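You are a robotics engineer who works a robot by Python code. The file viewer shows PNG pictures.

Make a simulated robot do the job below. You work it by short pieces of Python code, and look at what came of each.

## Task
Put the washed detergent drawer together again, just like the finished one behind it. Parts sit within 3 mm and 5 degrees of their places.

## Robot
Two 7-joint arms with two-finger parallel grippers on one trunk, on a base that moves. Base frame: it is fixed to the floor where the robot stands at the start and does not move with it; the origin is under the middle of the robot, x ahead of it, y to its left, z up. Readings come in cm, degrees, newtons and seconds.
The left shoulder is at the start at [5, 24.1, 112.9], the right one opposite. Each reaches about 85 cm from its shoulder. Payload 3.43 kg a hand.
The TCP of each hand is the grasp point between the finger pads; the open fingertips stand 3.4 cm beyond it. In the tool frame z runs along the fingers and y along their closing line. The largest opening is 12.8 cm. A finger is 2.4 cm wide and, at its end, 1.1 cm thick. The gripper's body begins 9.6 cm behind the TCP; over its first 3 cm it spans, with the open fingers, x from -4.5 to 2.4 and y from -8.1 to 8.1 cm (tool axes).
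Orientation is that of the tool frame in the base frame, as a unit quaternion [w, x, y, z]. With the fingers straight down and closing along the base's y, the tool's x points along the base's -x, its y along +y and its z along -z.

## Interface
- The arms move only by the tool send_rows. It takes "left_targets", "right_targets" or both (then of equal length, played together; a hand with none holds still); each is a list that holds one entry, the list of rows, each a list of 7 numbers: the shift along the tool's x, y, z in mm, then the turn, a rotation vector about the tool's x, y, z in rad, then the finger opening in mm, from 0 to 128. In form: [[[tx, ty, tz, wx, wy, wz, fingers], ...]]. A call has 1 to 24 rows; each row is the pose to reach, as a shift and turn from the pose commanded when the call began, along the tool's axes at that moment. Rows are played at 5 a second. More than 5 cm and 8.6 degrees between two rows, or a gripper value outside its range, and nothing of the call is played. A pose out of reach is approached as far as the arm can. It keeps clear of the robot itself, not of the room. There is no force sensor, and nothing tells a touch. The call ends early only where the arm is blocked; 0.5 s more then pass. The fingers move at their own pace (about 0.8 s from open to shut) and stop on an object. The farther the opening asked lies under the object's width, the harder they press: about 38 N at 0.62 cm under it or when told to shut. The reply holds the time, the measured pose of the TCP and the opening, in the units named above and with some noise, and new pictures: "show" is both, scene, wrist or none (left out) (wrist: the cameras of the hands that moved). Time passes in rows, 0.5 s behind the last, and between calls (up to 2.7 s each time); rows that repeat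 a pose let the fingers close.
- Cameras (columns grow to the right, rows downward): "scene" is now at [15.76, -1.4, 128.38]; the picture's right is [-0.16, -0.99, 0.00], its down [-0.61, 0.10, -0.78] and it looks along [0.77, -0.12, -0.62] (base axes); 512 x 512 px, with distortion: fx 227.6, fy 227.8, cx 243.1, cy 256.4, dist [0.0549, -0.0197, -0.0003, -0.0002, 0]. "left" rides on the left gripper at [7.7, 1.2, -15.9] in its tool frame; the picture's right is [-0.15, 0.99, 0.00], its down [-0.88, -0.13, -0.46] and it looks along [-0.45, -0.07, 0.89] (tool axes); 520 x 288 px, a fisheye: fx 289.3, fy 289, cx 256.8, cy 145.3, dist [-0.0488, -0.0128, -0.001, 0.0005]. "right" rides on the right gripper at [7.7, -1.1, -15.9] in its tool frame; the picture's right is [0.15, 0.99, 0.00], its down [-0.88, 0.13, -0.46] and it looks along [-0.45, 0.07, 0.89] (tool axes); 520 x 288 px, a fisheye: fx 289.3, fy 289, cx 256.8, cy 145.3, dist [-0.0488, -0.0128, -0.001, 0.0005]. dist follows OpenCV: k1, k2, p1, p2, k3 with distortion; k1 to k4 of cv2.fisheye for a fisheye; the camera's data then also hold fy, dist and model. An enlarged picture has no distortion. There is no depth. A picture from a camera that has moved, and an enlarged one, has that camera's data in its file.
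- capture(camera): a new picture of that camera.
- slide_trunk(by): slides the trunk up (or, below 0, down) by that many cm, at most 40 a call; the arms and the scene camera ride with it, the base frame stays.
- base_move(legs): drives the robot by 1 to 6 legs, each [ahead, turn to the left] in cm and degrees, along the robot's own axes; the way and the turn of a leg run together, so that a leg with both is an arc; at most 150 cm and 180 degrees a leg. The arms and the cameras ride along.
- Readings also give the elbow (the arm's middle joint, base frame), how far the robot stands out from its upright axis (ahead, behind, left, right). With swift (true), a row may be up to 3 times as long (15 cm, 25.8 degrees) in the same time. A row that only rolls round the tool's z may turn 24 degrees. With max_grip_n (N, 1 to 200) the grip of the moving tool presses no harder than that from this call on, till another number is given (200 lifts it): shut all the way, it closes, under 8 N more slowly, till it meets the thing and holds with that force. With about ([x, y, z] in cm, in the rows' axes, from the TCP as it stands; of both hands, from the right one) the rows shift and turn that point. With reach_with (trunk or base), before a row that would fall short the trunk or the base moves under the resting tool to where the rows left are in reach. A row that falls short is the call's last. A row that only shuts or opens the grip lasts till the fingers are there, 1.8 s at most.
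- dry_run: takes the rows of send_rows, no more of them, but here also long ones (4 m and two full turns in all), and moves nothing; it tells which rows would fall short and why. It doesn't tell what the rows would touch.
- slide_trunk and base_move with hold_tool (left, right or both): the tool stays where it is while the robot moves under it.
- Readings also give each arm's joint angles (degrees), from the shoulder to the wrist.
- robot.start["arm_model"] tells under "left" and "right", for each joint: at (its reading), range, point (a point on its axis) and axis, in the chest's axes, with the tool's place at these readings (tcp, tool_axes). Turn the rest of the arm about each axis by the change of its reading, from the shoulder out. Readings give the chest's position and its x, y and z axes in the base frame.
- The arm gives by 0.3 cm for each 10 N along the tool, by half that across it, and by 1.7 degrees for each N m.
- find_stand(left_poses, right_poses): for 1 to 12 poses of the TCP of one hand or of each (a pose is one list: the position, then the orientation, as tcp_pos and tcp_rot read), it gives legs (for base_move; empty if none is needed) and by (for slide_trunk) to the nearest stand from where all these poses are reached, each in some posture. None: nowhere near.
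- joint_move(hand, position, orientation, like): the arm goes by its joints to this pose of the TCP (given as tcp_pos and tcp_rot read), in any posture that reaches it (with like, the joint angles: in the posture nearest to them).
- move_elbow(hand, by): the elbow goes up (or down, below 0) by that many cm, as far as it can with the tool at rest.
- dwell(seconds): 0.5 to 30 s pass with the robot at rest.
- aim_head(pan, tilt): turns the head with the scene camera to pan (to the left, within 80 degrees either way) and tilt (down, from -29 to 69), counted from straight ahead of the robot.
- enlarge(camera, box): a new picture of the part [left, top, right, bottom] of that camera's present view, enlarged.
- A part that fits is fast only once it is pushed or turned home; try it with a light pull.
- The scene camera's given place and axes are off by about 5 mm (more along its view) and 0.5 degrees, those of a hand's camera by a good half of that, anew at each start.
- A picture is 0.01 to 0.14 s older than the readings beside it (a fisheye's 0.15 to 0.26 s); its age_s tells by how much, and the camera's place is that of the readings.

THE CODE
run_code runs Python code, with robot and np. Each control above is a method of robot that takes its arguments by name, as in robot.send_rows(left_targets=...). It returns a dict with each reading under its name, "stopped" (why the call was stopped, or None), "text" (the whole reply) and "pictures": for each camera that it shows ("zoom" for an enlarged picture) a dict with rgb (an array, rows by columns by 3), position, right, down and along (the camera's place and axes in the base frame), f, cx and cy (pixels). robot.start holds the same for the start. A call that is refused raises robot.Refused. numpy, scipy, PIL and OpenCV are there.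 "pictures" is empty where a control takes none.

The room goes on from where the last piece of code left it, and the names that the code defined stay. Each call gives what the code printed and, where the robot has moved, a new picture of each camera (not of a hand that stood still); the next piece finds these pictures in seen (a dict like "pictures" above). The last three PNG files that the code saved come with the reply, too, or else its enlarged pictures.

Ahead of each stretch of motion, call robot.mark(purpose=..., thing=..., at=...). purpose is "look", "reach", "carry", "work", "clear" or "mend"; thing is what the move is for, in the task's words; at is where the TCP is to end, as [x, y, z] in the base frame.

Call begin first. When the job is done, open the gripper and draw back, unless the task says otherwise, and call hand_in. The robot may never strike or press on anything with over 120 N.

Request:
begin()

```text
The code runs in /workdir/runs/start0.
time: 0.0
left_tcp_pos: [50.49, 12.35, 110.66]
left_tcp_rot: [0.0, -0.001, 1.0, 0.001]
left_opening: 12.8
left_joint angles: [112.9, 22.1, -86.2, 72.0, -72.9, 107.9, -126.6]
left_elbow: [32.12, 34.07, 124.35]
right_tcp_pos: [34.88, -26.8, 117.99]
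right_tcp_rot: [0.0, 0.001, 1.0, 0.0]
right_opening: 12.78
right_joint angles: [-12.1, 136.2, 43.0, 102.1, 139.8, -98.8, 39.5]
right_elbow: [11.26, -44.42, 135.37]
trunk travel left (down, up): [-30.0, 10.1]
robot x, y, heading: [0.43, 0.3, -0.2]
stands out: [55.3, 28.0, 40.4, 52.1]
chest position: [-0.12, 0.0, 112.81]
chest axes: [[1.0, 0.0, 0.0], [0.0, 1.0, 0.0], [0.0, 0.0, 1.0]]
head pan, tilt: [-9.1, 38.5]
at 0 s; pictures: scene, right, left
```

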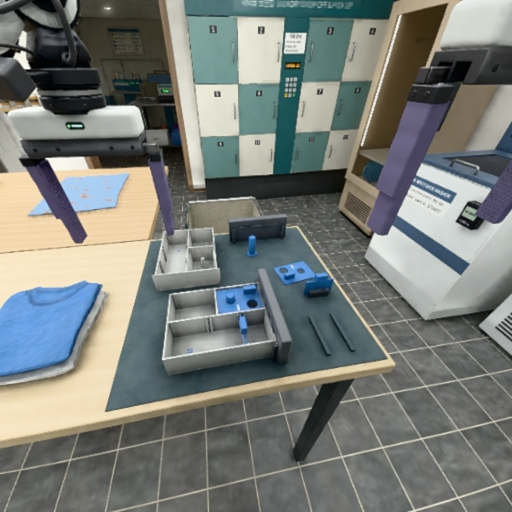

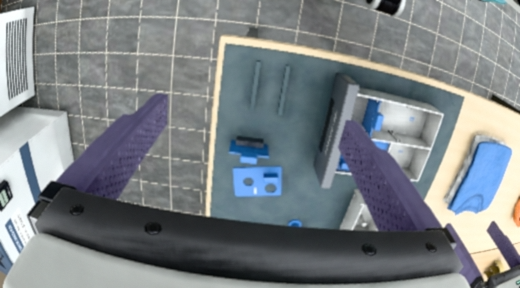

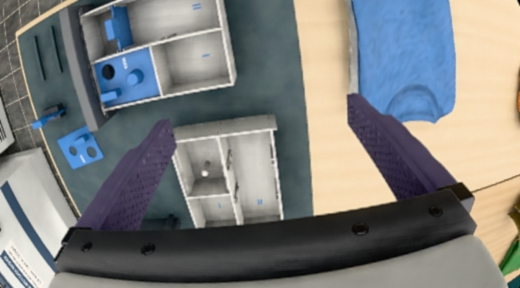

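```python
print(robot.start.keys())
for k,v in robot.start.items():
    if k not in ('pictures',): print(k, v)
for k,v in robot.start['pictures'].items():
    print(k,{a:b for a,b in v.items() if a!='rgb'})
r=robot.enlarge(camera='scene',box=[140,190,380,430])
print({a:b for a,b in r['pictures']['zoom'].items() if a!='rgb'}, r['pictures']['zoom']['rgb'].shape)
```

```text
dict_keys(['stopped', 'text', 'time', 'left_tcp_pos', 'left_tcp_rot', 'left_opening', 'left_joint angles', 'left_elbow', 'right_tcp_pos', 'right_tcp_rot', 'right_opening', 'right_joint angles', 'right_elbow', 'trunk travel left (down, up)', 'robot x, y, heading', 'stands out', 'chest position', 'chest axes', 'head pan, tilt', 'pictures', 'arm_model'])
stopped None
text time: 0.0
left_tcp_pos: [50.49, 12.35, 110.66]
left_tcp_rot: [0.0, -0.001, 1.0, 0.001]
left_opening: 12.8
left_joint angles: [112.9, 22.1, -86.2, 72.0, -72.9, 107.9, -126.6]
left_elbow: [32.12, 34.07, 124.35]
right_tcp_pos: [34.88, -26.8, 117.99]
right_tcp_rot: [0.0, 0.001, 1.0, 0.0]
right_opening: 12.78
right_joint angles: [-12.1, 136.2, 43.0, 102.1, 139.8, -98.8, 39.5]
right_elbow: [11.26, -44.42, 135.37]
trunk travel left (down, up): [-30.0, 10.1]
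robot x, y, heading: [0.43, 0.3, -0.2]
stands out: [55.3, 28.0, 40.4, 52.1]
chest position: [-0.12, 0.0, 112.81]
chest axes: [[1.0, 0.0, 0.0], [0.0, 1.0, 0.0], [0.0, 0.0, 1.0]]
head pan, tilt: [-9.1, 38.5]
time 0.0
left_tcp_pos [50.49, 12.35, 110.66]
left_tcp_rot [0.0, -0.001, 1.0, 0.001]
left_opening 12.8
left_joint angles [112.9, 22.1, -86.2, 72.0, -72.9, 107.9, -126.6]
left_elbow [32.12, 34.07, 124.35]
right_tcp_pos [34.88, -26.8, 117.99]
right_tcp_rot [0.0, 0.001, 1.0, 0.0]
right_opening 12.78
right_joint angles [-12.1, 136.2, 43.0, 102.1, 139.8, -98.8, 39.5]
right_elbow [11.26, -44.42, 135.37]
trunk travel left (down, up) [-30.0, 10.1]
robot x, y, heading [0.43, 0.3, -0.2]
stands out [55.3, 28.0, 40.4, 52.1]
chest position [-0.12, 0.0, 112.81]
chest axes [[1.0, 0.0, 0.0], [0.0, 1.0, 0.0], [0.0, 0.0, 1.0]]
head pan, tilt [-9.1, 38.5]
arm_model {'left': {'at': [112.89, 22.11, -86.23, 72.04, -72.94, 107.9, -126.56], 'range': [[-66.0, 170.0], [-23.0, 147.0], [-147.0, 147.0], [2.0, 144.0], [-164.0, 164.0], [-115.0, 115.0], [-172.0, 172.0]], 'point': [[5.0, 17.67, 0.0], [5.0, 24.11, 0.0], [12.94, 27.62, 3.35], [32.1, 33.93, 11.59], [38.98, 27.89, 15.1], [50.56, 12.32, 21.37], [50.56, 12.32, 15.87]], 'axis': [[0.0, -1.0, 0.0], [-0.389, 0.0, 0.9212], [-0.8535, -0.3764, -0.3604], [0.411, -0.0609, -0.9096], [-0.5679, 0.7634, -0.3077], [0.8023, 0.5969, 0.0], [-0.0003, 0.0003, 1.0]], 'slides': [False, False, False, False, False, False, False], 'tcp': [50.57, 12.31, -2.23], 'tool_axes': [[-1.0, -0.0015, -0.0003], [-0.0015, 1.0, -0.0003], [0.0003, -0.0003, -1.0]]}, 'right': {'at': [-12.11, 136.22, 43.03, 102.13, 139.79, -98.76, 39.45], 'range': [[-66.0, 170.0], [-23.0, 147.0], [-147.0, 147.0], [2.0, 144.0], [-164.0, 164.0], [-115.0, 115.0], [-172.0, 172.0]], 'point': [[5.0, -17.68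, 0.0], [5.0, -24.12, 0.0], [6.41, -30.55, 6.57], [11.32, -44.58, 22.5], [19.29, -39.7, 25.48], [34.87, -26.91, 28.6], [34.88, -26.91, 23.1]], 'axis': [[0.0, -1.0, 0.0], [-0.9777, 0.0, 0.2098], [0.1515, -0.6918, 0.706], [-0.5611, 0.5278, 0.6376], [0.7638, 0.6271, 0.153], [0.6345, -0.7729, 0.0005], [0.0009, 0.0001, -1.0]], 'slides': [False, False, False, False, False, False, False], 'tcp': [34.9, -26.91, 5.0], 'tool_axes': [[-1.0, 0.0012, -0.0009], [0.0012, 1.0, 0.0001], [0.0009, 0.0001, -1.0]]}}
scene {'position': array([ 15.76,  -1.4 , 128.38]), 'right': array([-0.1574, -0.9875,  0.    ]), 'down': array([-0.6143,  0.0979, -0.783 ]), 'along': array([ 0.7732, -0.1232, -0.6221]), 'f': 227.6, 'cx': 243.1, 'cy': 256.4, 'fy': 227.8, 'dist': array([ 0.0549, -0.0197, -0.0003, -0.0002,  0.    ]), 'model': 'radial', 'age_s': 0.069}
right {'position': array([ 27.31, -28.09, 133.75]), 'right': array([-1.462e-01,  9.893e-01, -9.000e-04]), 'down': array([0.8802, 0.1304, 0.4563]), 'along': array([ 0.4515,  0.066 , -0.8898]), 'f': 289.3, 'cx': 256.8, 'cy': 145.3, 'fy': 289.0, 'dist': array([-0.0488, -0.0128, -0.001 ,  0.0005]), 'model': 'fisheye', 'age_s': 0.224}
left {'position': array([ 42.81,  13.46, 126.59]), 'right': array([1.452e-01, 9.894e-01, 8.000e-04]), 'down': array([ 0.8806, -0.1296,  0.4557]), 'along': array([ 0.4509, -0.0654, -0.8901]), 'f': 289.3, 'cx': 256.8, 'cy': 145.3, 'fy': 289.0, 'dist': array([-0.0488, -0.0128, -0.001 ,  0.0005]), 'model': 'fisheye', 'age_s': 0.209}
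{'position': array([ 15.76,  -1.4 , 128.38]), 'right': array([-0.1574, -0.9875,  0.    ]), 'down': array([-0.6143,  0.0979, -0.783 ]), 'along': array([ 0.7732, -0.1232, -0.6221]), 'f': 493.3, 'cx': 220.6, 'cy': 143.8, 'age_s': 0.069} (512, 512, 3)
at 0 s; pictures: 002_zoom.png
```

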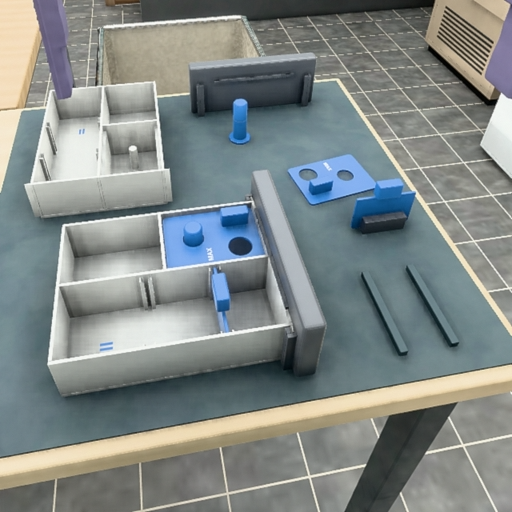

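```python
from PIL import Image
Z={}
def zoom(cam,box,name=None):
    r=robot.enlarge(camera=cam,box=box)
    p=r['pictures']['zoom']
    if name: Z[name]=p
    return p
zoom('scene',[145,215,235,305],'s_body')
zoom('scene',[215,195,300,280],'s_panel')
zoom('scene',[265,235,350,320],'s_cover')
```

```text
at 0 s; pictures: 003_zoom.png, 004_zoom.png, 005_zoom.png
```

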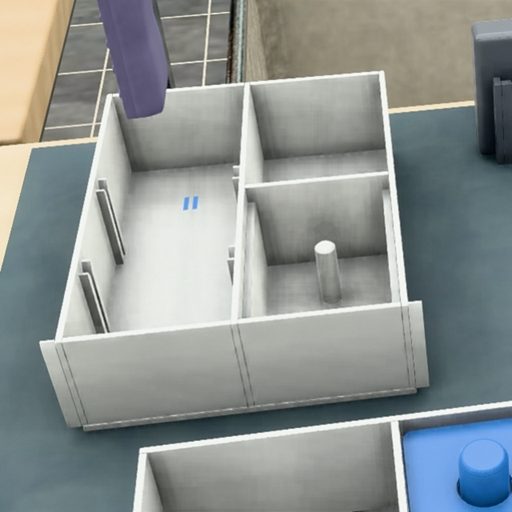

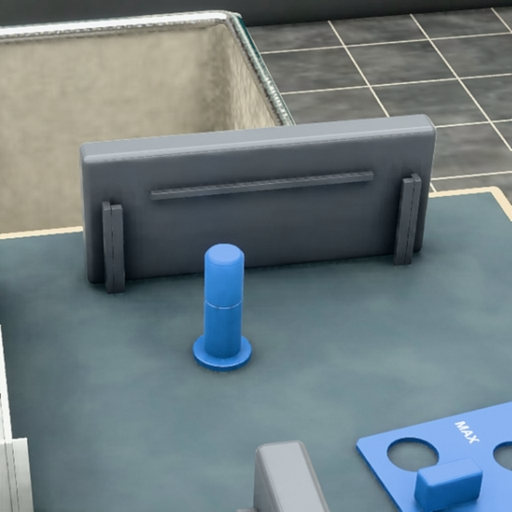

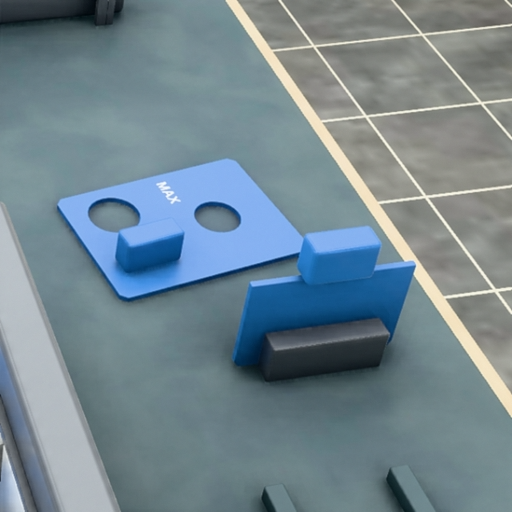

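```python
zoom('scene',[210,260,300,370],'s_fin_r')
zoom('scene',[155,275,255,380],'s_fin_l')
zoom('scene',[285,290,370,375],'s_sticks')
```

```text
at 0 s; pictures: 006_zoom.png, 007_zoom.png, 008_zoom.png
```

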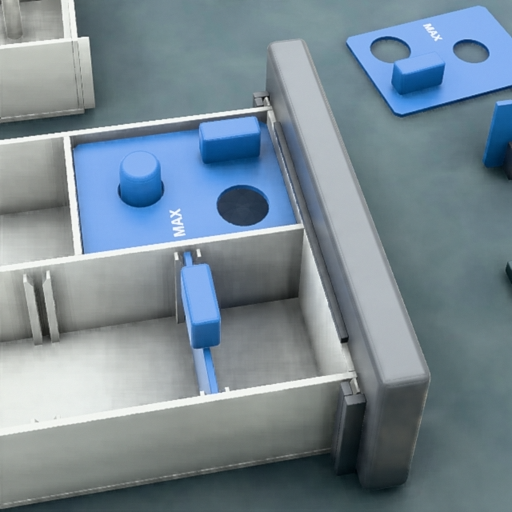

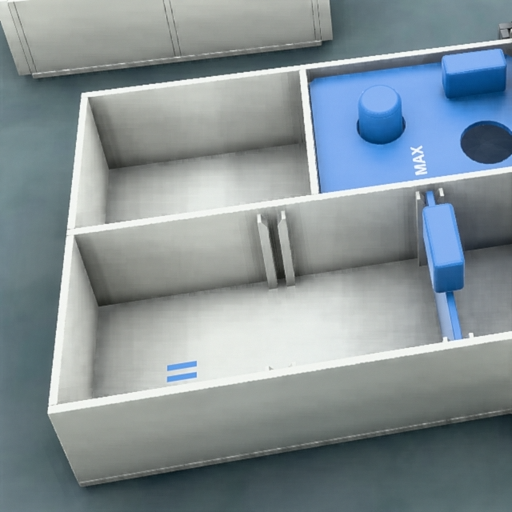

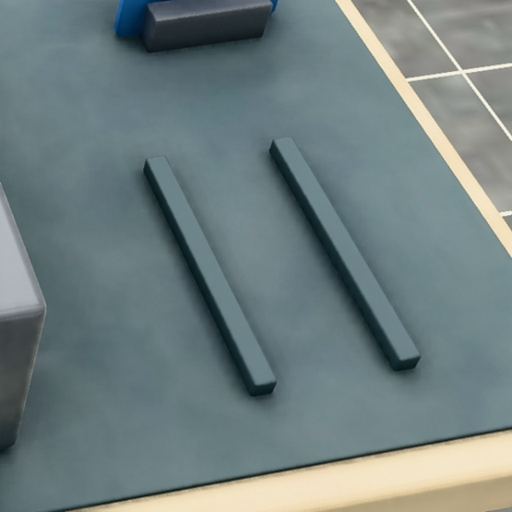

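```python
zoom('left',[50,0,250,140],'l_fin')
zoom('left',[160,105,300,235],'l_body')
zoom('left',[20,80,130,180],'l_cover')
```

```text
at 0 s; pictures: 009_zoom.png, 010_zoom.png, 011_zoom.png
```

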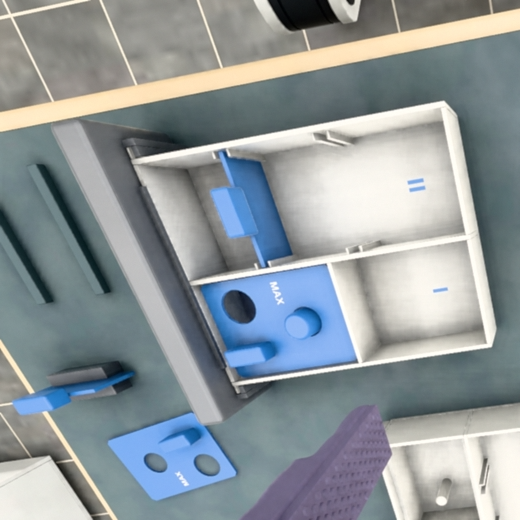

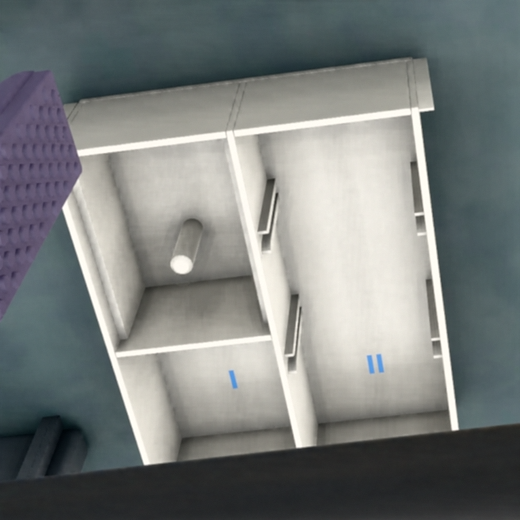

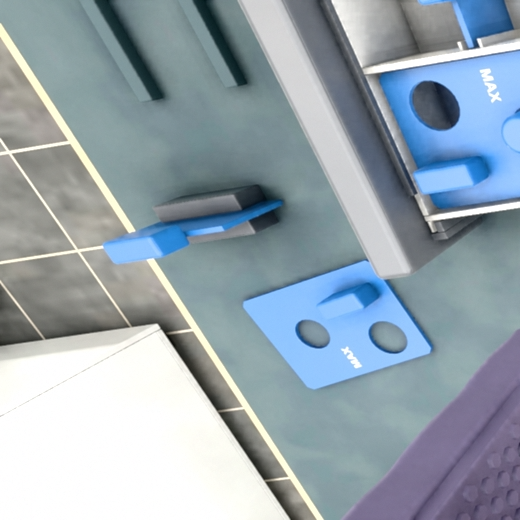

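```python
zoom('right',[210,120,310,230],'r_cover')
zoom('right',[305,65,455,200],'r_fin')
zoom('right',[270,170,390,250],'r_body')
```

```text
at 0 s; pictures: 012_zoom.png, 013_zoom.png, 014_zoom.png
```

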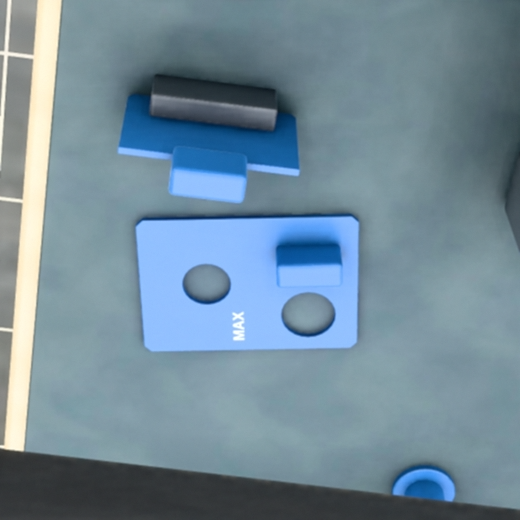

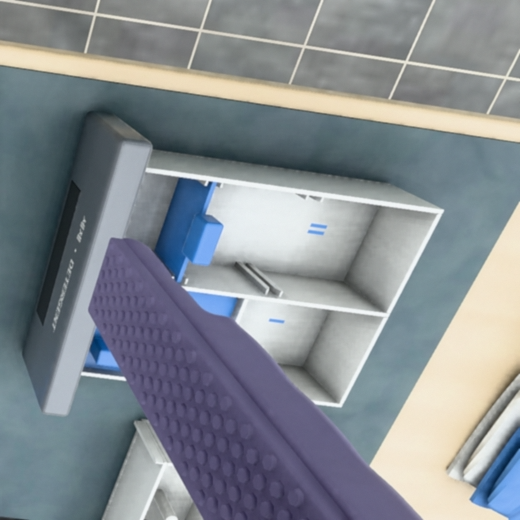

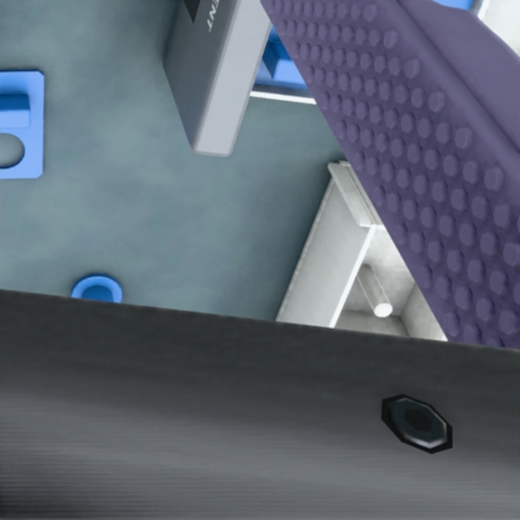

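```python
import cv2
np.set_printoptions(precision=2,suppress=True,linewidth=150)
def ray(p,u,v):
    fy=p.get('fy',p['f'])
    x=(u-p['cx'])/p['f']; y=(v-p['cy'])/fy
    if 'dist' in p:
        K=np.array([[p['f'],0,p['cx']],[0,fy,p['cy']],[0,0,1.]])
        pt=np.array([[[u,v]]],float)
        if p['model']=='fisheye': x,y=cv2.fisheye.undistortPoints(pt,K,np.array(p['dist'],float))[0,0]
        else: x,y=cv2.undistortPoints(pt,K,np.array(p['dist'],float))[0,0]
    d=p['right']*x+p['down']*y+p['along']
    return np.array(p['position'],float), d/np.linalg.norm(d)
def proj(p,P):
    P=np.atleast_2d(np.array(P,float))-p['position']
    c=np.stack([P@p['right'],P@p['down'],P@p['along']],1)
    fy=p.get('fy',p['f'])
    if 'dist' in p:
        K=np.array([[p['f'],0,p['cx']],[0,fy,p['cy']],[0,0,1.]])
        if p['model']=='fisheye': o=cv2.fisheye.projectPoints(c[None],np.zeros(3),np.zeros(3),K,np.array(p['dist'],float))[0][0]
        else: o=cv2.projectPoints(c,np.zeros(3),np.zeros(3),K,np.array(p['dist'],float))[0][:,0]
        return o
    return np.stack([c[:,0]/c[:,2]*p['f']+p['cx'],c[:,1]/c[:,2]*fy+p['cy']],1)
def tri(*obs):
    A=np.zeros((3,3));b=np.zeros(3);rs=[]
    for p,u,v in obs:
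        if isinstance(p,str): p=Z[p]
        o,d=ray(p,u,v);M=np.eye(3)-np.outer(d,d);A+=M;b+=M@o;rs.append((o,M))
    X=np.linalg.solve(A,b)
    return X,[round(float(np.linalg.norm(M@(X-o))),2) for o,M in rs]
def onz(p,u,v,z):
    if isinstance(p,str): p=Z[p]
    o,d=ray(p,u,v);return o+d*(z-o[2])/d[2]
for k,p in Z.items(): print(k,p['along'],p['f'],p['cx'],p['cy'],p['rgb'].shape)
print('post top',tri(('s_body',325,247),('l_body',181,264),('r_body',383,310)))
print('flange L top',tri(('s_body',40,342),('l_body',434,109)))
print('cover hole1',tri(('s_cover',114,215),('l_cover',388,337),('r_cover',308,314)))
print('cover hole2',tri(('s_cover',217,217),('l_cover',313,333),('r_cover',207,283)))
print('fin back-near top',tri(('s_fin_l',49,408),('l_fin',447,101),('r_fin',443,211)))
print('fin back-far top',tri(('s_fin_l',82,93),('l_fin',490,347),('r_fin',341,405)))
print('fin siphon top',tri(('s_fin_r',140,165),('l_fin',300,324)))
print('stick end',tri(('s_sticks',156,160),('l_fin',103,291)))
```

```text
s_body [ 0.77 -0.12 -0.62] 1299.3 556.4 235.5 (512, 512, 3)
s_panel [ 0.77 -0.12 -0.62] 1375.4 169.3 369.2 (512, 512, 3)
s_cover [ 0.77 -0.12 -0.62] 1376.8 -130.0 129.3 (512, 512, 3)
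s_fin_r [ 0.77 -0.12 -0.62] 1073.4 200.1 -17.1 (512, 512, 3)
s_fin_l [ 0.77 -0.12 -0.62] 1126.8 442.9 -91.4 (512, 512, 3)
s_sticks [ 0.77 -0.12 -0.62] 1390.6 -252.3 -202.3 (512, 512, 3)
l_fin [ 0.45 -0.07 -0.89] 494.1 531.5 451.3 (520, 520, 3)
l_body [ 0.45 -0.07 -0.89] 997.3 363.7 164.5 (520, 520, 3)
l_cover [ 0.45 -0.07 -0.89] 723.9 863.6 317.3 (520, 520, 3)
r_cover [ 0.45  0.07 -0.89] 1311.0 244.3 116.7 (520, 520, 3)
r_fin [ 0.45  0.07 -0.89] 721.6 -121.8 303.4 (520, 520, 3)
r_body [ 0.45  0.07 -0.89] 1064.1 -49.2 -9.8 (520, 520, 3)
post top (array([65.84,  1.91, 89.01]), [0.18, 0.21, 0.37])
flange L top (array([59.05, 13.9 , 90.55]), [0.02, 0.02])
cover hole1 (array([ 60.8 , -20.15,  85.64]), [0.14, 0.27, 0.28])
cover hole2 (array([ 59.83, -24.8 ,  85.66]), [0.16, 0.29, 0.27])
fin back-near top (array([37.22,  9.05, 90.96]), [0.2, 0.32, 0.2])
fin back-far top (array([52.05,  9.08, 90.91]), [0.13, 0.09, 0.21])
fin siphon top (array([48.26, -3.72, 92.01]), [0.18, 0.18])
stick end (array([ 44.42, -20.91,  86.38]), [0.2, 0.2])
at 0 s; pictures: none, as the robot has not moved
```

```python
S0=robot.start['pictures']
for n,(u,v) in dict(tab_nearR=(394,365),tab_nearL=(0,440),tab_farR=(298,226),mat_nearL=(107,410)).items(): print(n,onz(S0['scene'],u,v,85.2))
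print('leg foot',onz(S0['scene'],300,458,0))
print('siphon base',onz('s_panel',222,350,85.7),'panel bl',onz('s_panel',88,282,85.4),'panel br',onz('s_panel',422,254,85.4))
down=[0,0,1,0]
for P in ([80,-14,95],[72,-11,92],[66,2,100],[63,10,100]):
    print(P,robot.find_stand(right_poses=[P+down])['text'])
zoom('right',[330,0,450,60],'r_base')
zoom('left',[100,0,220,40],'l_base')
zoom('scene',[100,330,420,512],'s_floor')
```

```text
tab_nearR [ 32.67 -32.75  85.2 ]
tab_nearL [31.8  32.62 85.2 ]
tab_farR [ 83.86 -32.53  85.2 ]
mat_nearL [33.36 18.16 85.2 ]
leg foot [ 36.32 -29.05   0.  ]
siphon base [ 69.93 -12.74  85.7 ] panel bl [77.43 -6.73 85.4 ] panel br [ 77.21 -25.56  85.4 ]
[80, -14, 95] legs: [[0.0, -45.0], [10.61, 0.0], [0.0, 105.0]]
by: 0.0
[72, -11, 92] legs: [[15.0, 0.0], [0.0, 15.0]]
by: 0.0
[66, 2, 100] legs: [[0.0, 45.0], [21.21, 0.0], [0.0, -45.0]]
by: 0.0
[63, 10, 100] legs: [[0.0, 45.0], [21.21, 0.0], [0.0, -45.0]]
by: 0.0
at 0 s; pictures: scene, 019_zoom.png, 020_zoom.png, 021_zoom.png
```

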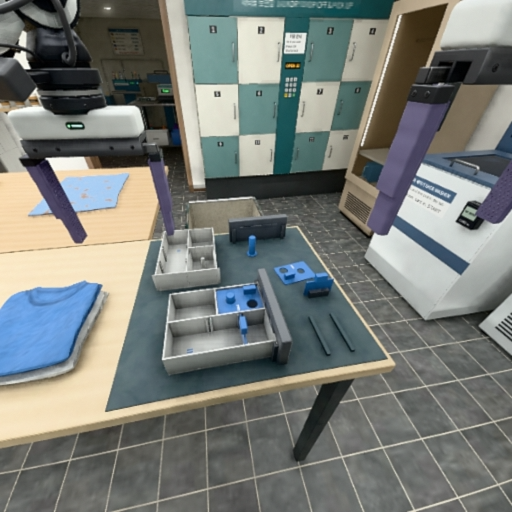

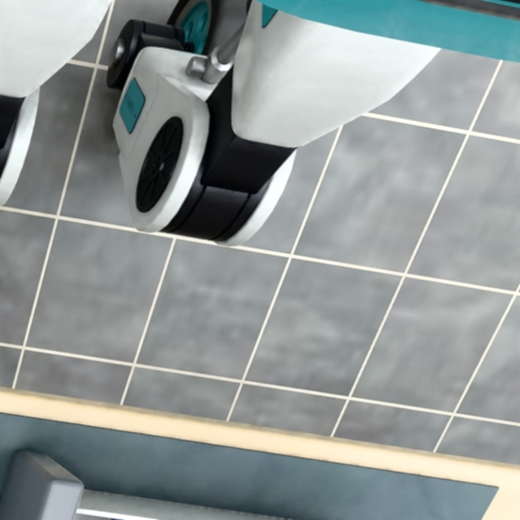

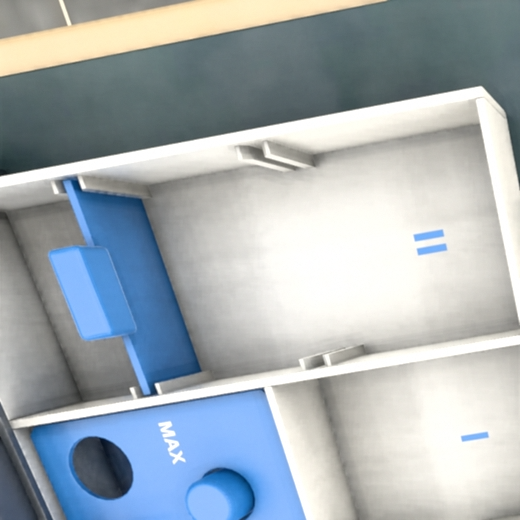

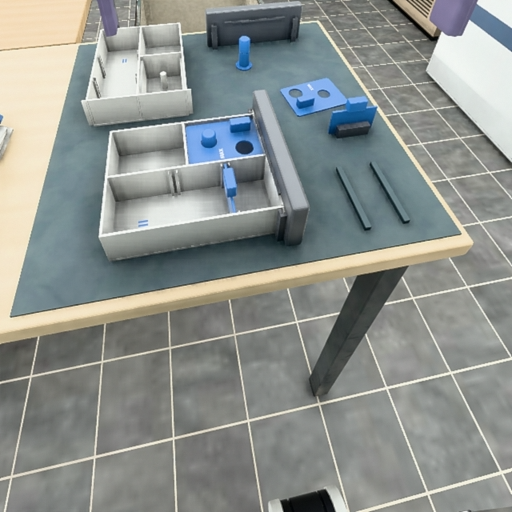

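```python
for i in range(4):
    r=robot.capture(camera='right')
    p=r['pictures']['right']
    print(r.keys() if i==0 else '', p['position'],p['along'].round(4).tolist(), r.get('right_tcp_pos'))
print(r['text'])
for z in (0,5,10,15,20): print('wheel',z,onz('s_floor',305,487,z))
print(tri(('r_base',185,240),('l_fin',320,30)))
for z in (60,70,80,85,90,100): print('teal',z,onz('r_base',400,42,z),onz('r_base',510,60,z),onz('r_base',280,14,z))
from scipy.spatial.transform import Rotation as Rot
from scipy.optimize import least_squares
AM=robot.start['arm_model']
def fk(hand,q):
    m=AM[hand];R=np.eye(3);t=np.zeros(3);pts=[]
    for i in range(7):
        a=np.array(m['axis'][i]);a=a/np.linalg.norm(a);p=np.array(m['point'][i])
        pts.append(R@p+t)
        Ri=Rot.from_rotvec(a*np.radians(q[i]-m['at'][i])).as_matrix()
        t=R@(p-Ri@p)+t;R=R@Ri
    return R@np.array(m['tcp'])+t,R@np.array(m['tool_axes']).T,pts
for e in (2,10,20,30,40,60):
    q=list(AM['right']['at']);q[3]=e
    _,_,pts=fk('right',q);print(e,np.linalg.norm(pts[5]-pts[1]))
```

```text
dict_keys(['stopped', 'text', 'taken', 'pictures']) [ 27.31 -28.09 133.75] [0.4515, 0.066, -0.8898] None
 [ 27.31 -28.09 133.75] [0.4515, 0.066, -0.8898] None
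 [ 27.31 -28.09 133.75] [0.4515, 0.066, -0.8898] None
 [ 27.31 -28.09 133.75] [0.4515, 0.066, -0.8898] None
taken
wheel 0 [ 20.49 -19.72   0.  ]
wheel 5 [ 20.3  -19.01   5.  ]
wheel 10 [ 20.12 -18.29  10.  ]
wheel 15 [ 19.94 -17.58  15.  ]
wheel 20 [ 19.75 -16.87  20.  ]
(array([24.61, -1.97, 72.58]), [2.89, 2.89])
teal 60 [ 5.35 15.97 60.  ] [ 5.14 25.05 60.  ] [ 5.09  6.01 60.  ]
teal 70 [ 8.32  9.99 70.  ] [ 8.15 17.85 70.  ] [ 8.1   1.39 70.  ]
teal 80 [11.3   4.02 80.  ] [11.15 10.64 80.  ] [11.12 -3.24 80.  ]
teal 85 [12.79  1.03 85.  ] [12.65  7.04 85.  ] [12.62 -5.55 85.  ]
teal 90 [14.28 -1.96 90.  ] [14.16  3.44 90.  ] [14.13 -7.86 90.  ]
teal 100 [ 17.26  -7.93 100.  ] [ 17.16  -3.77 100.  ] [ 17.14 -12.49 100.  ]
2 61.05828372454872
10 61.11399315853849
20 60.765148709390004
30 59.95397027486127
40 58.6866366029732
60 54.8255215228837
at 0 s; pictures: none, as the robot has not moved
```

```python
import time, pickle
def mosaic(cam,box,F=None,step=76):
    l,t,r_,b=box
    nx=int(np.ceil((r_-l)/step));ny=int(np.ceil((b-t)/step))
    xs=np.linspace(l,r_,nx+1);ys=np.linspace(t,b,ny+1)
    W,H=(512,512) if cam=='scene' else (520,288)
    tiles=[]
    for i in range(nx):
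        for j in range(ny):
            bx=[max(0,int(xs[i]-3)),max(0,int(ys[j]-3)),min(W,int(xs[i+1]+4)),min(H,int(ys[j+1]+4))]
            tiles.append(robot.enlarge(camera=cam,box=bx)['pictures']['zoom'])
    if F is None: F=1400. if cam=='scene' else 1700.
    lo=np.min([[(0-p['cx'])/p['f'],(0-p['cy'])/p['f']] for p in tiles],0)
    hi=np.max([[(p['rgb'].shape[1]-1-p['cx'])/p['f'],(p['rgb'].shape[0]-1-p['cy'])/p['f']] for p in tiles],0)
    sz=np.ceil((hi-lo)*F).astype(int);cx,cy=-lo*F
    acc=np.zeros((sz[1],sz[0],3),np.float32);wt=np.zeros((sz[1],sz[0]),np.float32)
    for p in tiles:
        s=F/p['f'];M=np.array([[s,0,cx-s*p['cx']],[0,s,cy-s*p['cy']]])
        h,w=p['rgb'].shape[:2]
        wx=np.minimum(np.arange(w),np.arange(w)[::-1]);wy=np.minimum(np.arange(h),np.arange(h)[::-1])
        ww=(np.minimum(wx[None],wy[:,None]).astype(np.float32))**2+1e-3
        im=cv2.warpAffine(p['rgb'].astype(np.float32),M,tuple(sz),flags=cv2.INTER_CUBIC,borderMode=cv2.BORDER_REPLICATE)
        w2=cv2.warpAffine(ww,M,tuple(sz),flags=cv2.INTER_LINEAR)
        acc+=im*w2[...,None];wt+=w2
    rgb=np.clip(acc/np.maximum(wt,1e-6)[...,None],0,255).astype(np.uint8)
    p=tiles[0]
    return dict(rgb=rgb,position=p['position'],right=p['right'],down=p['down'],along=p['along'],f=F,cx=cx,cy=cy,cam=cam,tiles=tiles)
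t0=time.time()
Z['S0']=mosaic('scene',[145,205,365,380]);print(time.time()-t0)
Z['L0']=mosaic('left',[25,0,300,230],F=1400.);print(time.time()-t0)
Z['R0']=mosaic('right',[215,50,455,235],F=1500.);print(time.time()-t0)
for k in ('S0','L0','R0'):
    print(k,Z[k]['rgb'].shape);Image.fromarray(Z[k]['rgb']).save(k+'.png')
```

```text
7.397728204727173
30.236912727355957
44.57248497009277
S0 (1198, 1379, 3)
L0 (2150, 2202, 3)
R0 (1458, 1672, 3)
at 0 s; pictures: S0.png, R0.png
```

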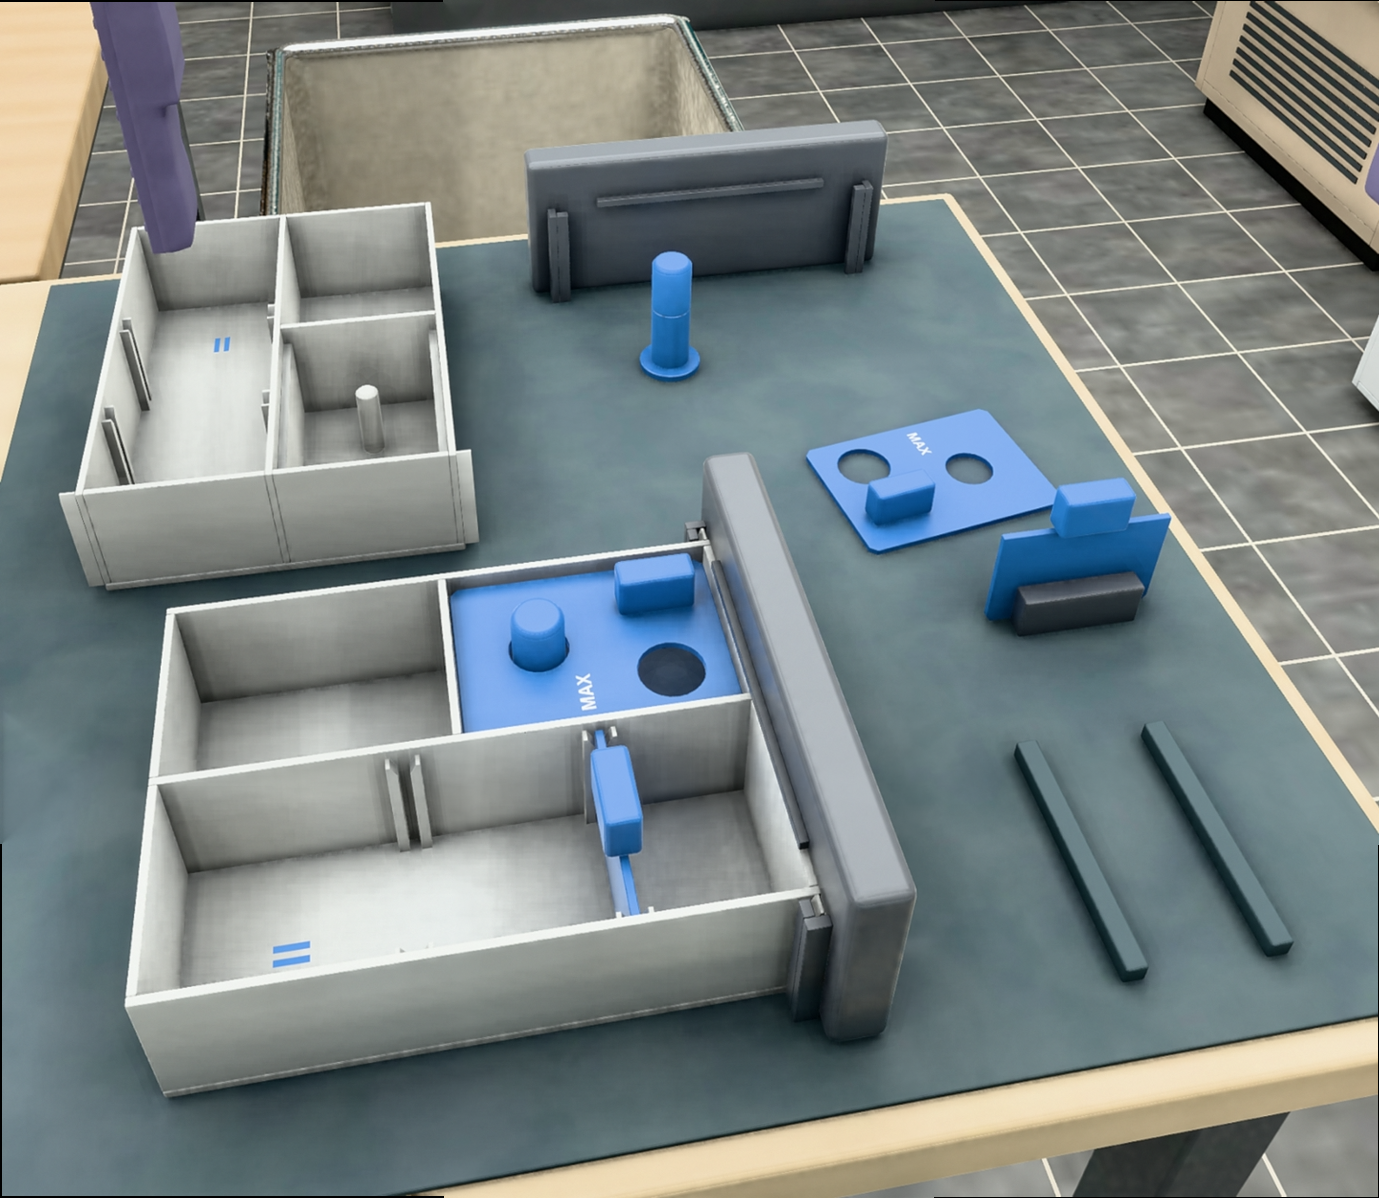

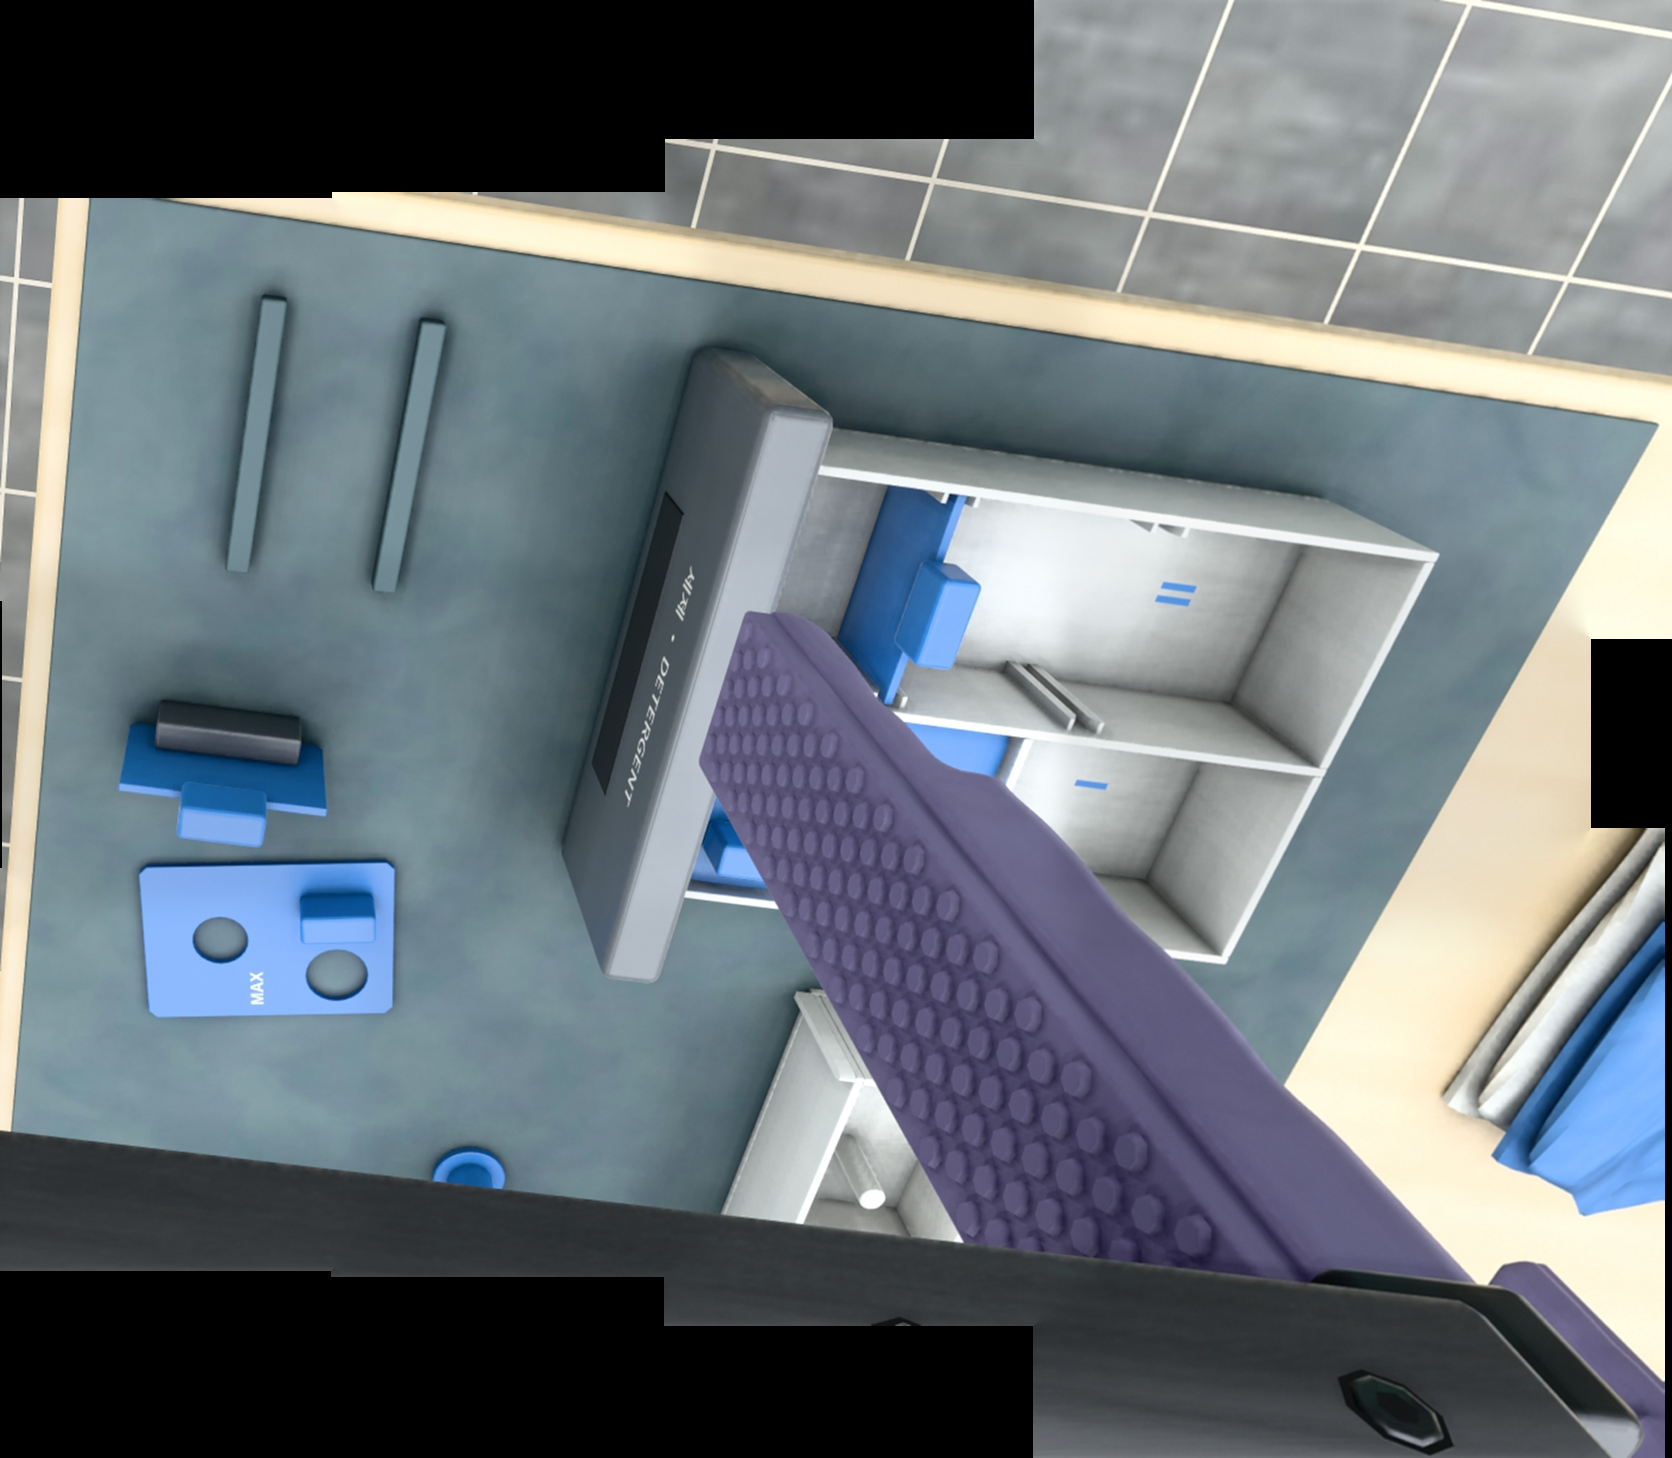

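```python
def crop(k,box,s=1,name=None,grid=0,gamma=1.0,save=True):
    p=Z[k] if isinstance(k,str) else k
    l,t,r_,b=box
    M=np.array([[s,0,-l*s],[0,s,-t*s]],float)
    im=cv2.warpAffine(p['rgb'],M,(int((r_-l)*s),int((b-t)*s)),flags=cv2.INTER_CUBIC)
    if gamma!=1: im=(255*(im/255.)**gamma).astype(np.uint8)
    if grid:
        for x in range(-(-l//grid)*grid,r_,grid):
            cv2.line(im,(int((x-l)*s),0),(int((x-l)*s),8),(255,0,0),1);cv2.putText(im,str(x),(int((x-l)*s)+2,18),0,0.4,(255,0,0),1)
        for y in range(-(-t//grid)*grid,b,grid):
            cv2.line(im,(0,int((y-t)*s)),(8,int((y-t)*s)),(255,0,0),1);cv2.putText(im,str(y),(10,int((y-t)*s)+4),0,0.4,(255,0,0),1)
    if save: Image.fromarray(im).save((name or 'c')+'.png')
    return im
crop('L0',[0,300,1700,2150],0.7,'a',grid=100)
crop('S0',[510,100,900,400],3,'b',grid=50,gamma=0.6)
crop('S0',[740,820,940,1060],4,'c',grid=50,gamma=0.7)
```

```text
at 0 s; pictures: a.png, b.png, c.png
```

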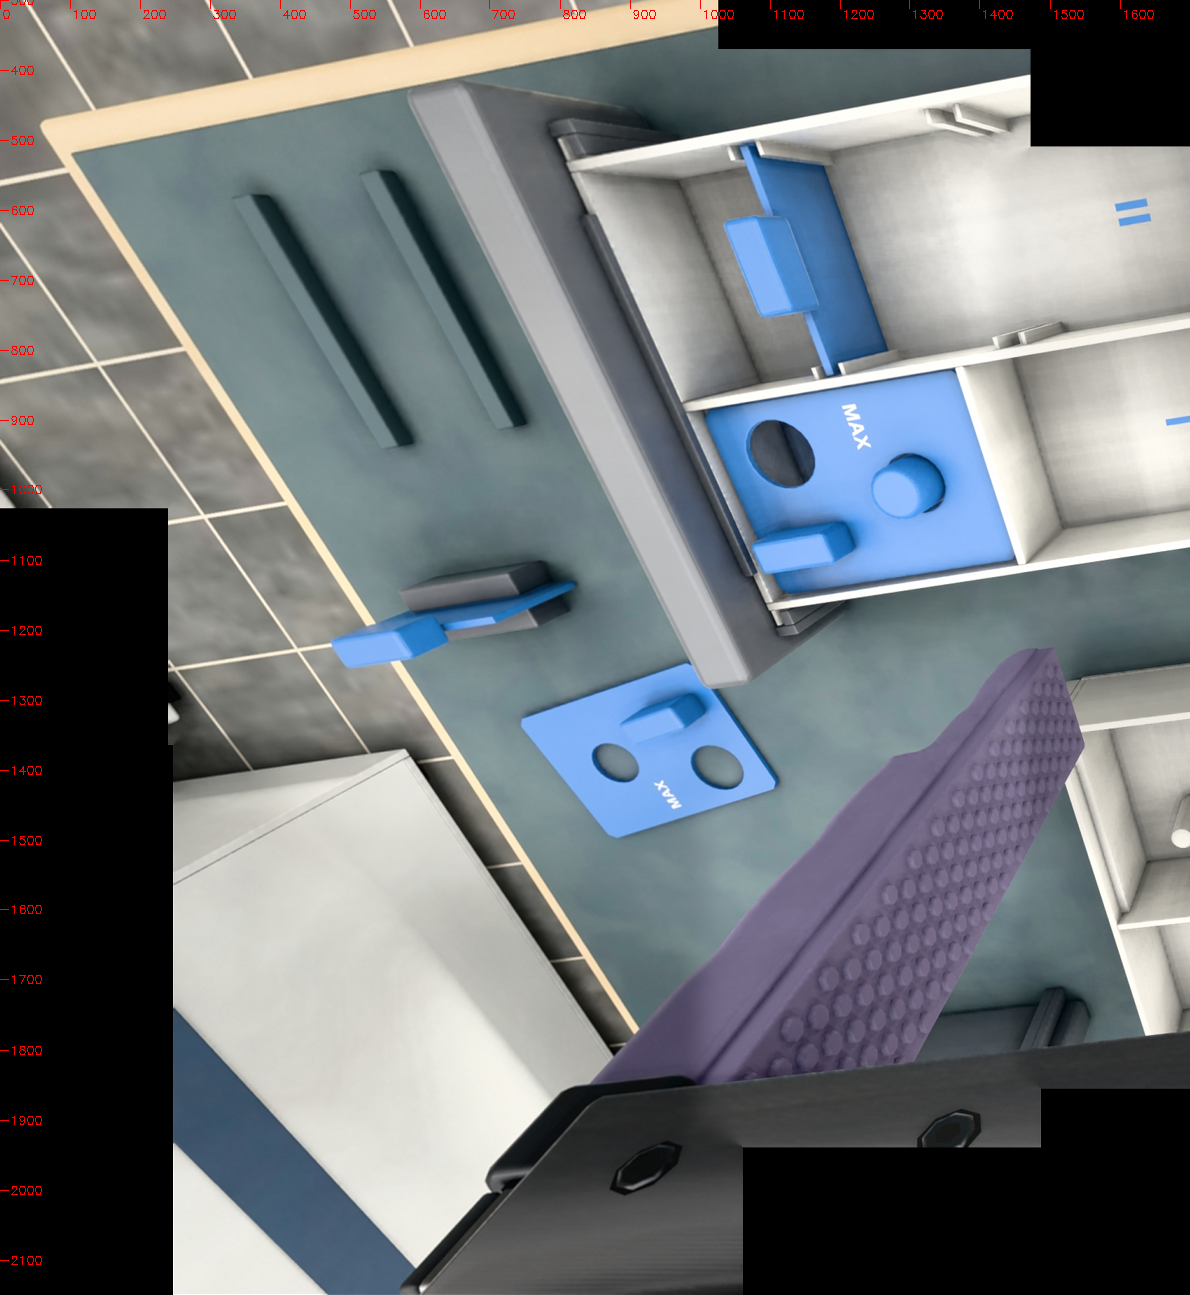

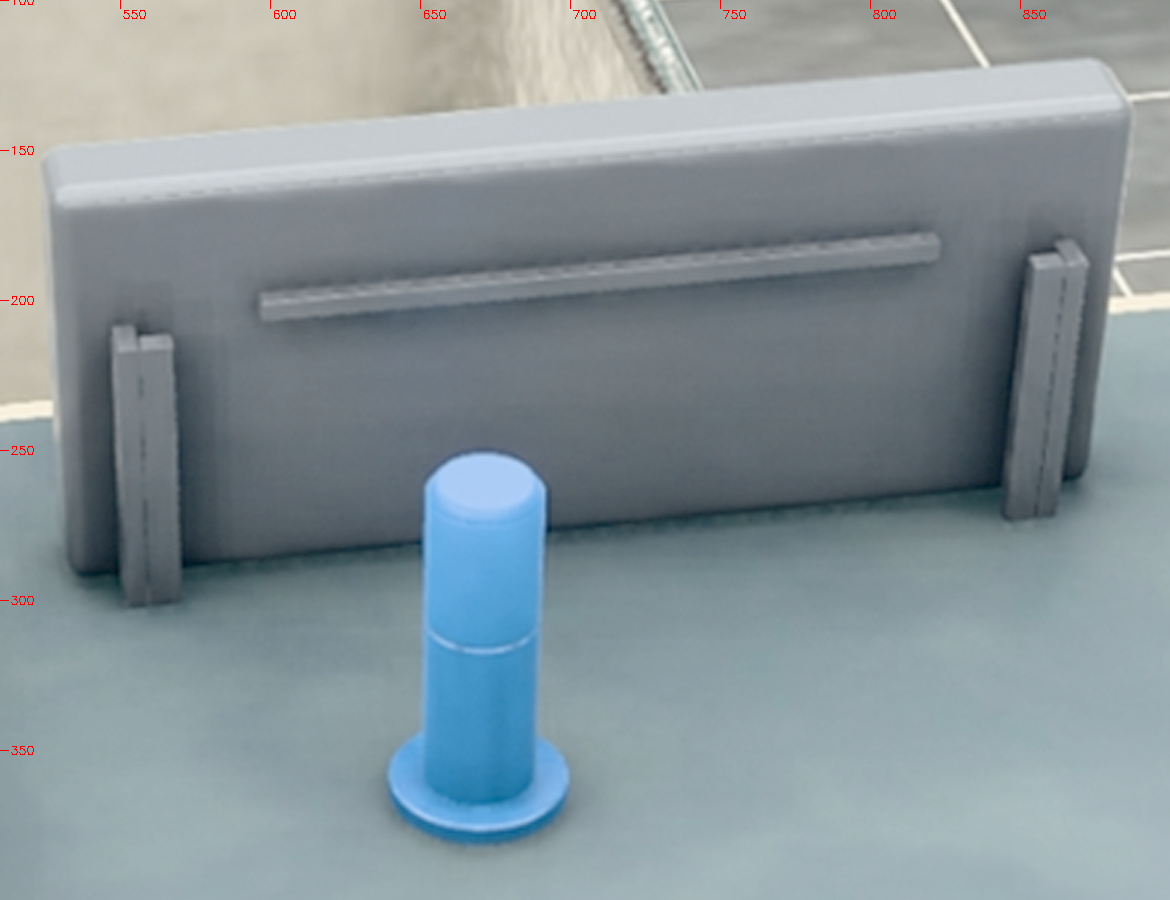

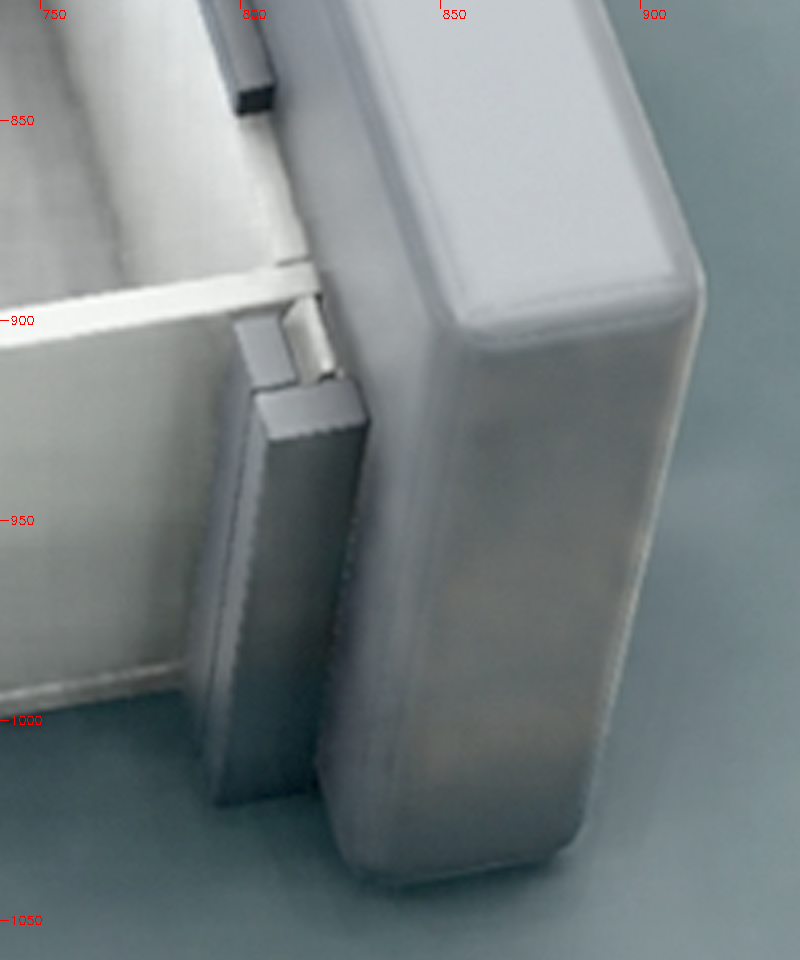

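```python
crop('L0',[1450,1150,2202,1850],1.5,'a',grid=50,gamma=1.8)
crop('S0',[40,180,500,610],2.5,'b',grid=50,gamma=1.3)
crop('S0',[350,700,700,980],3,'c',grid=50,gamma=1.3)
```

```text
at 0 s; pictures: a.png, b.png, c.png
```

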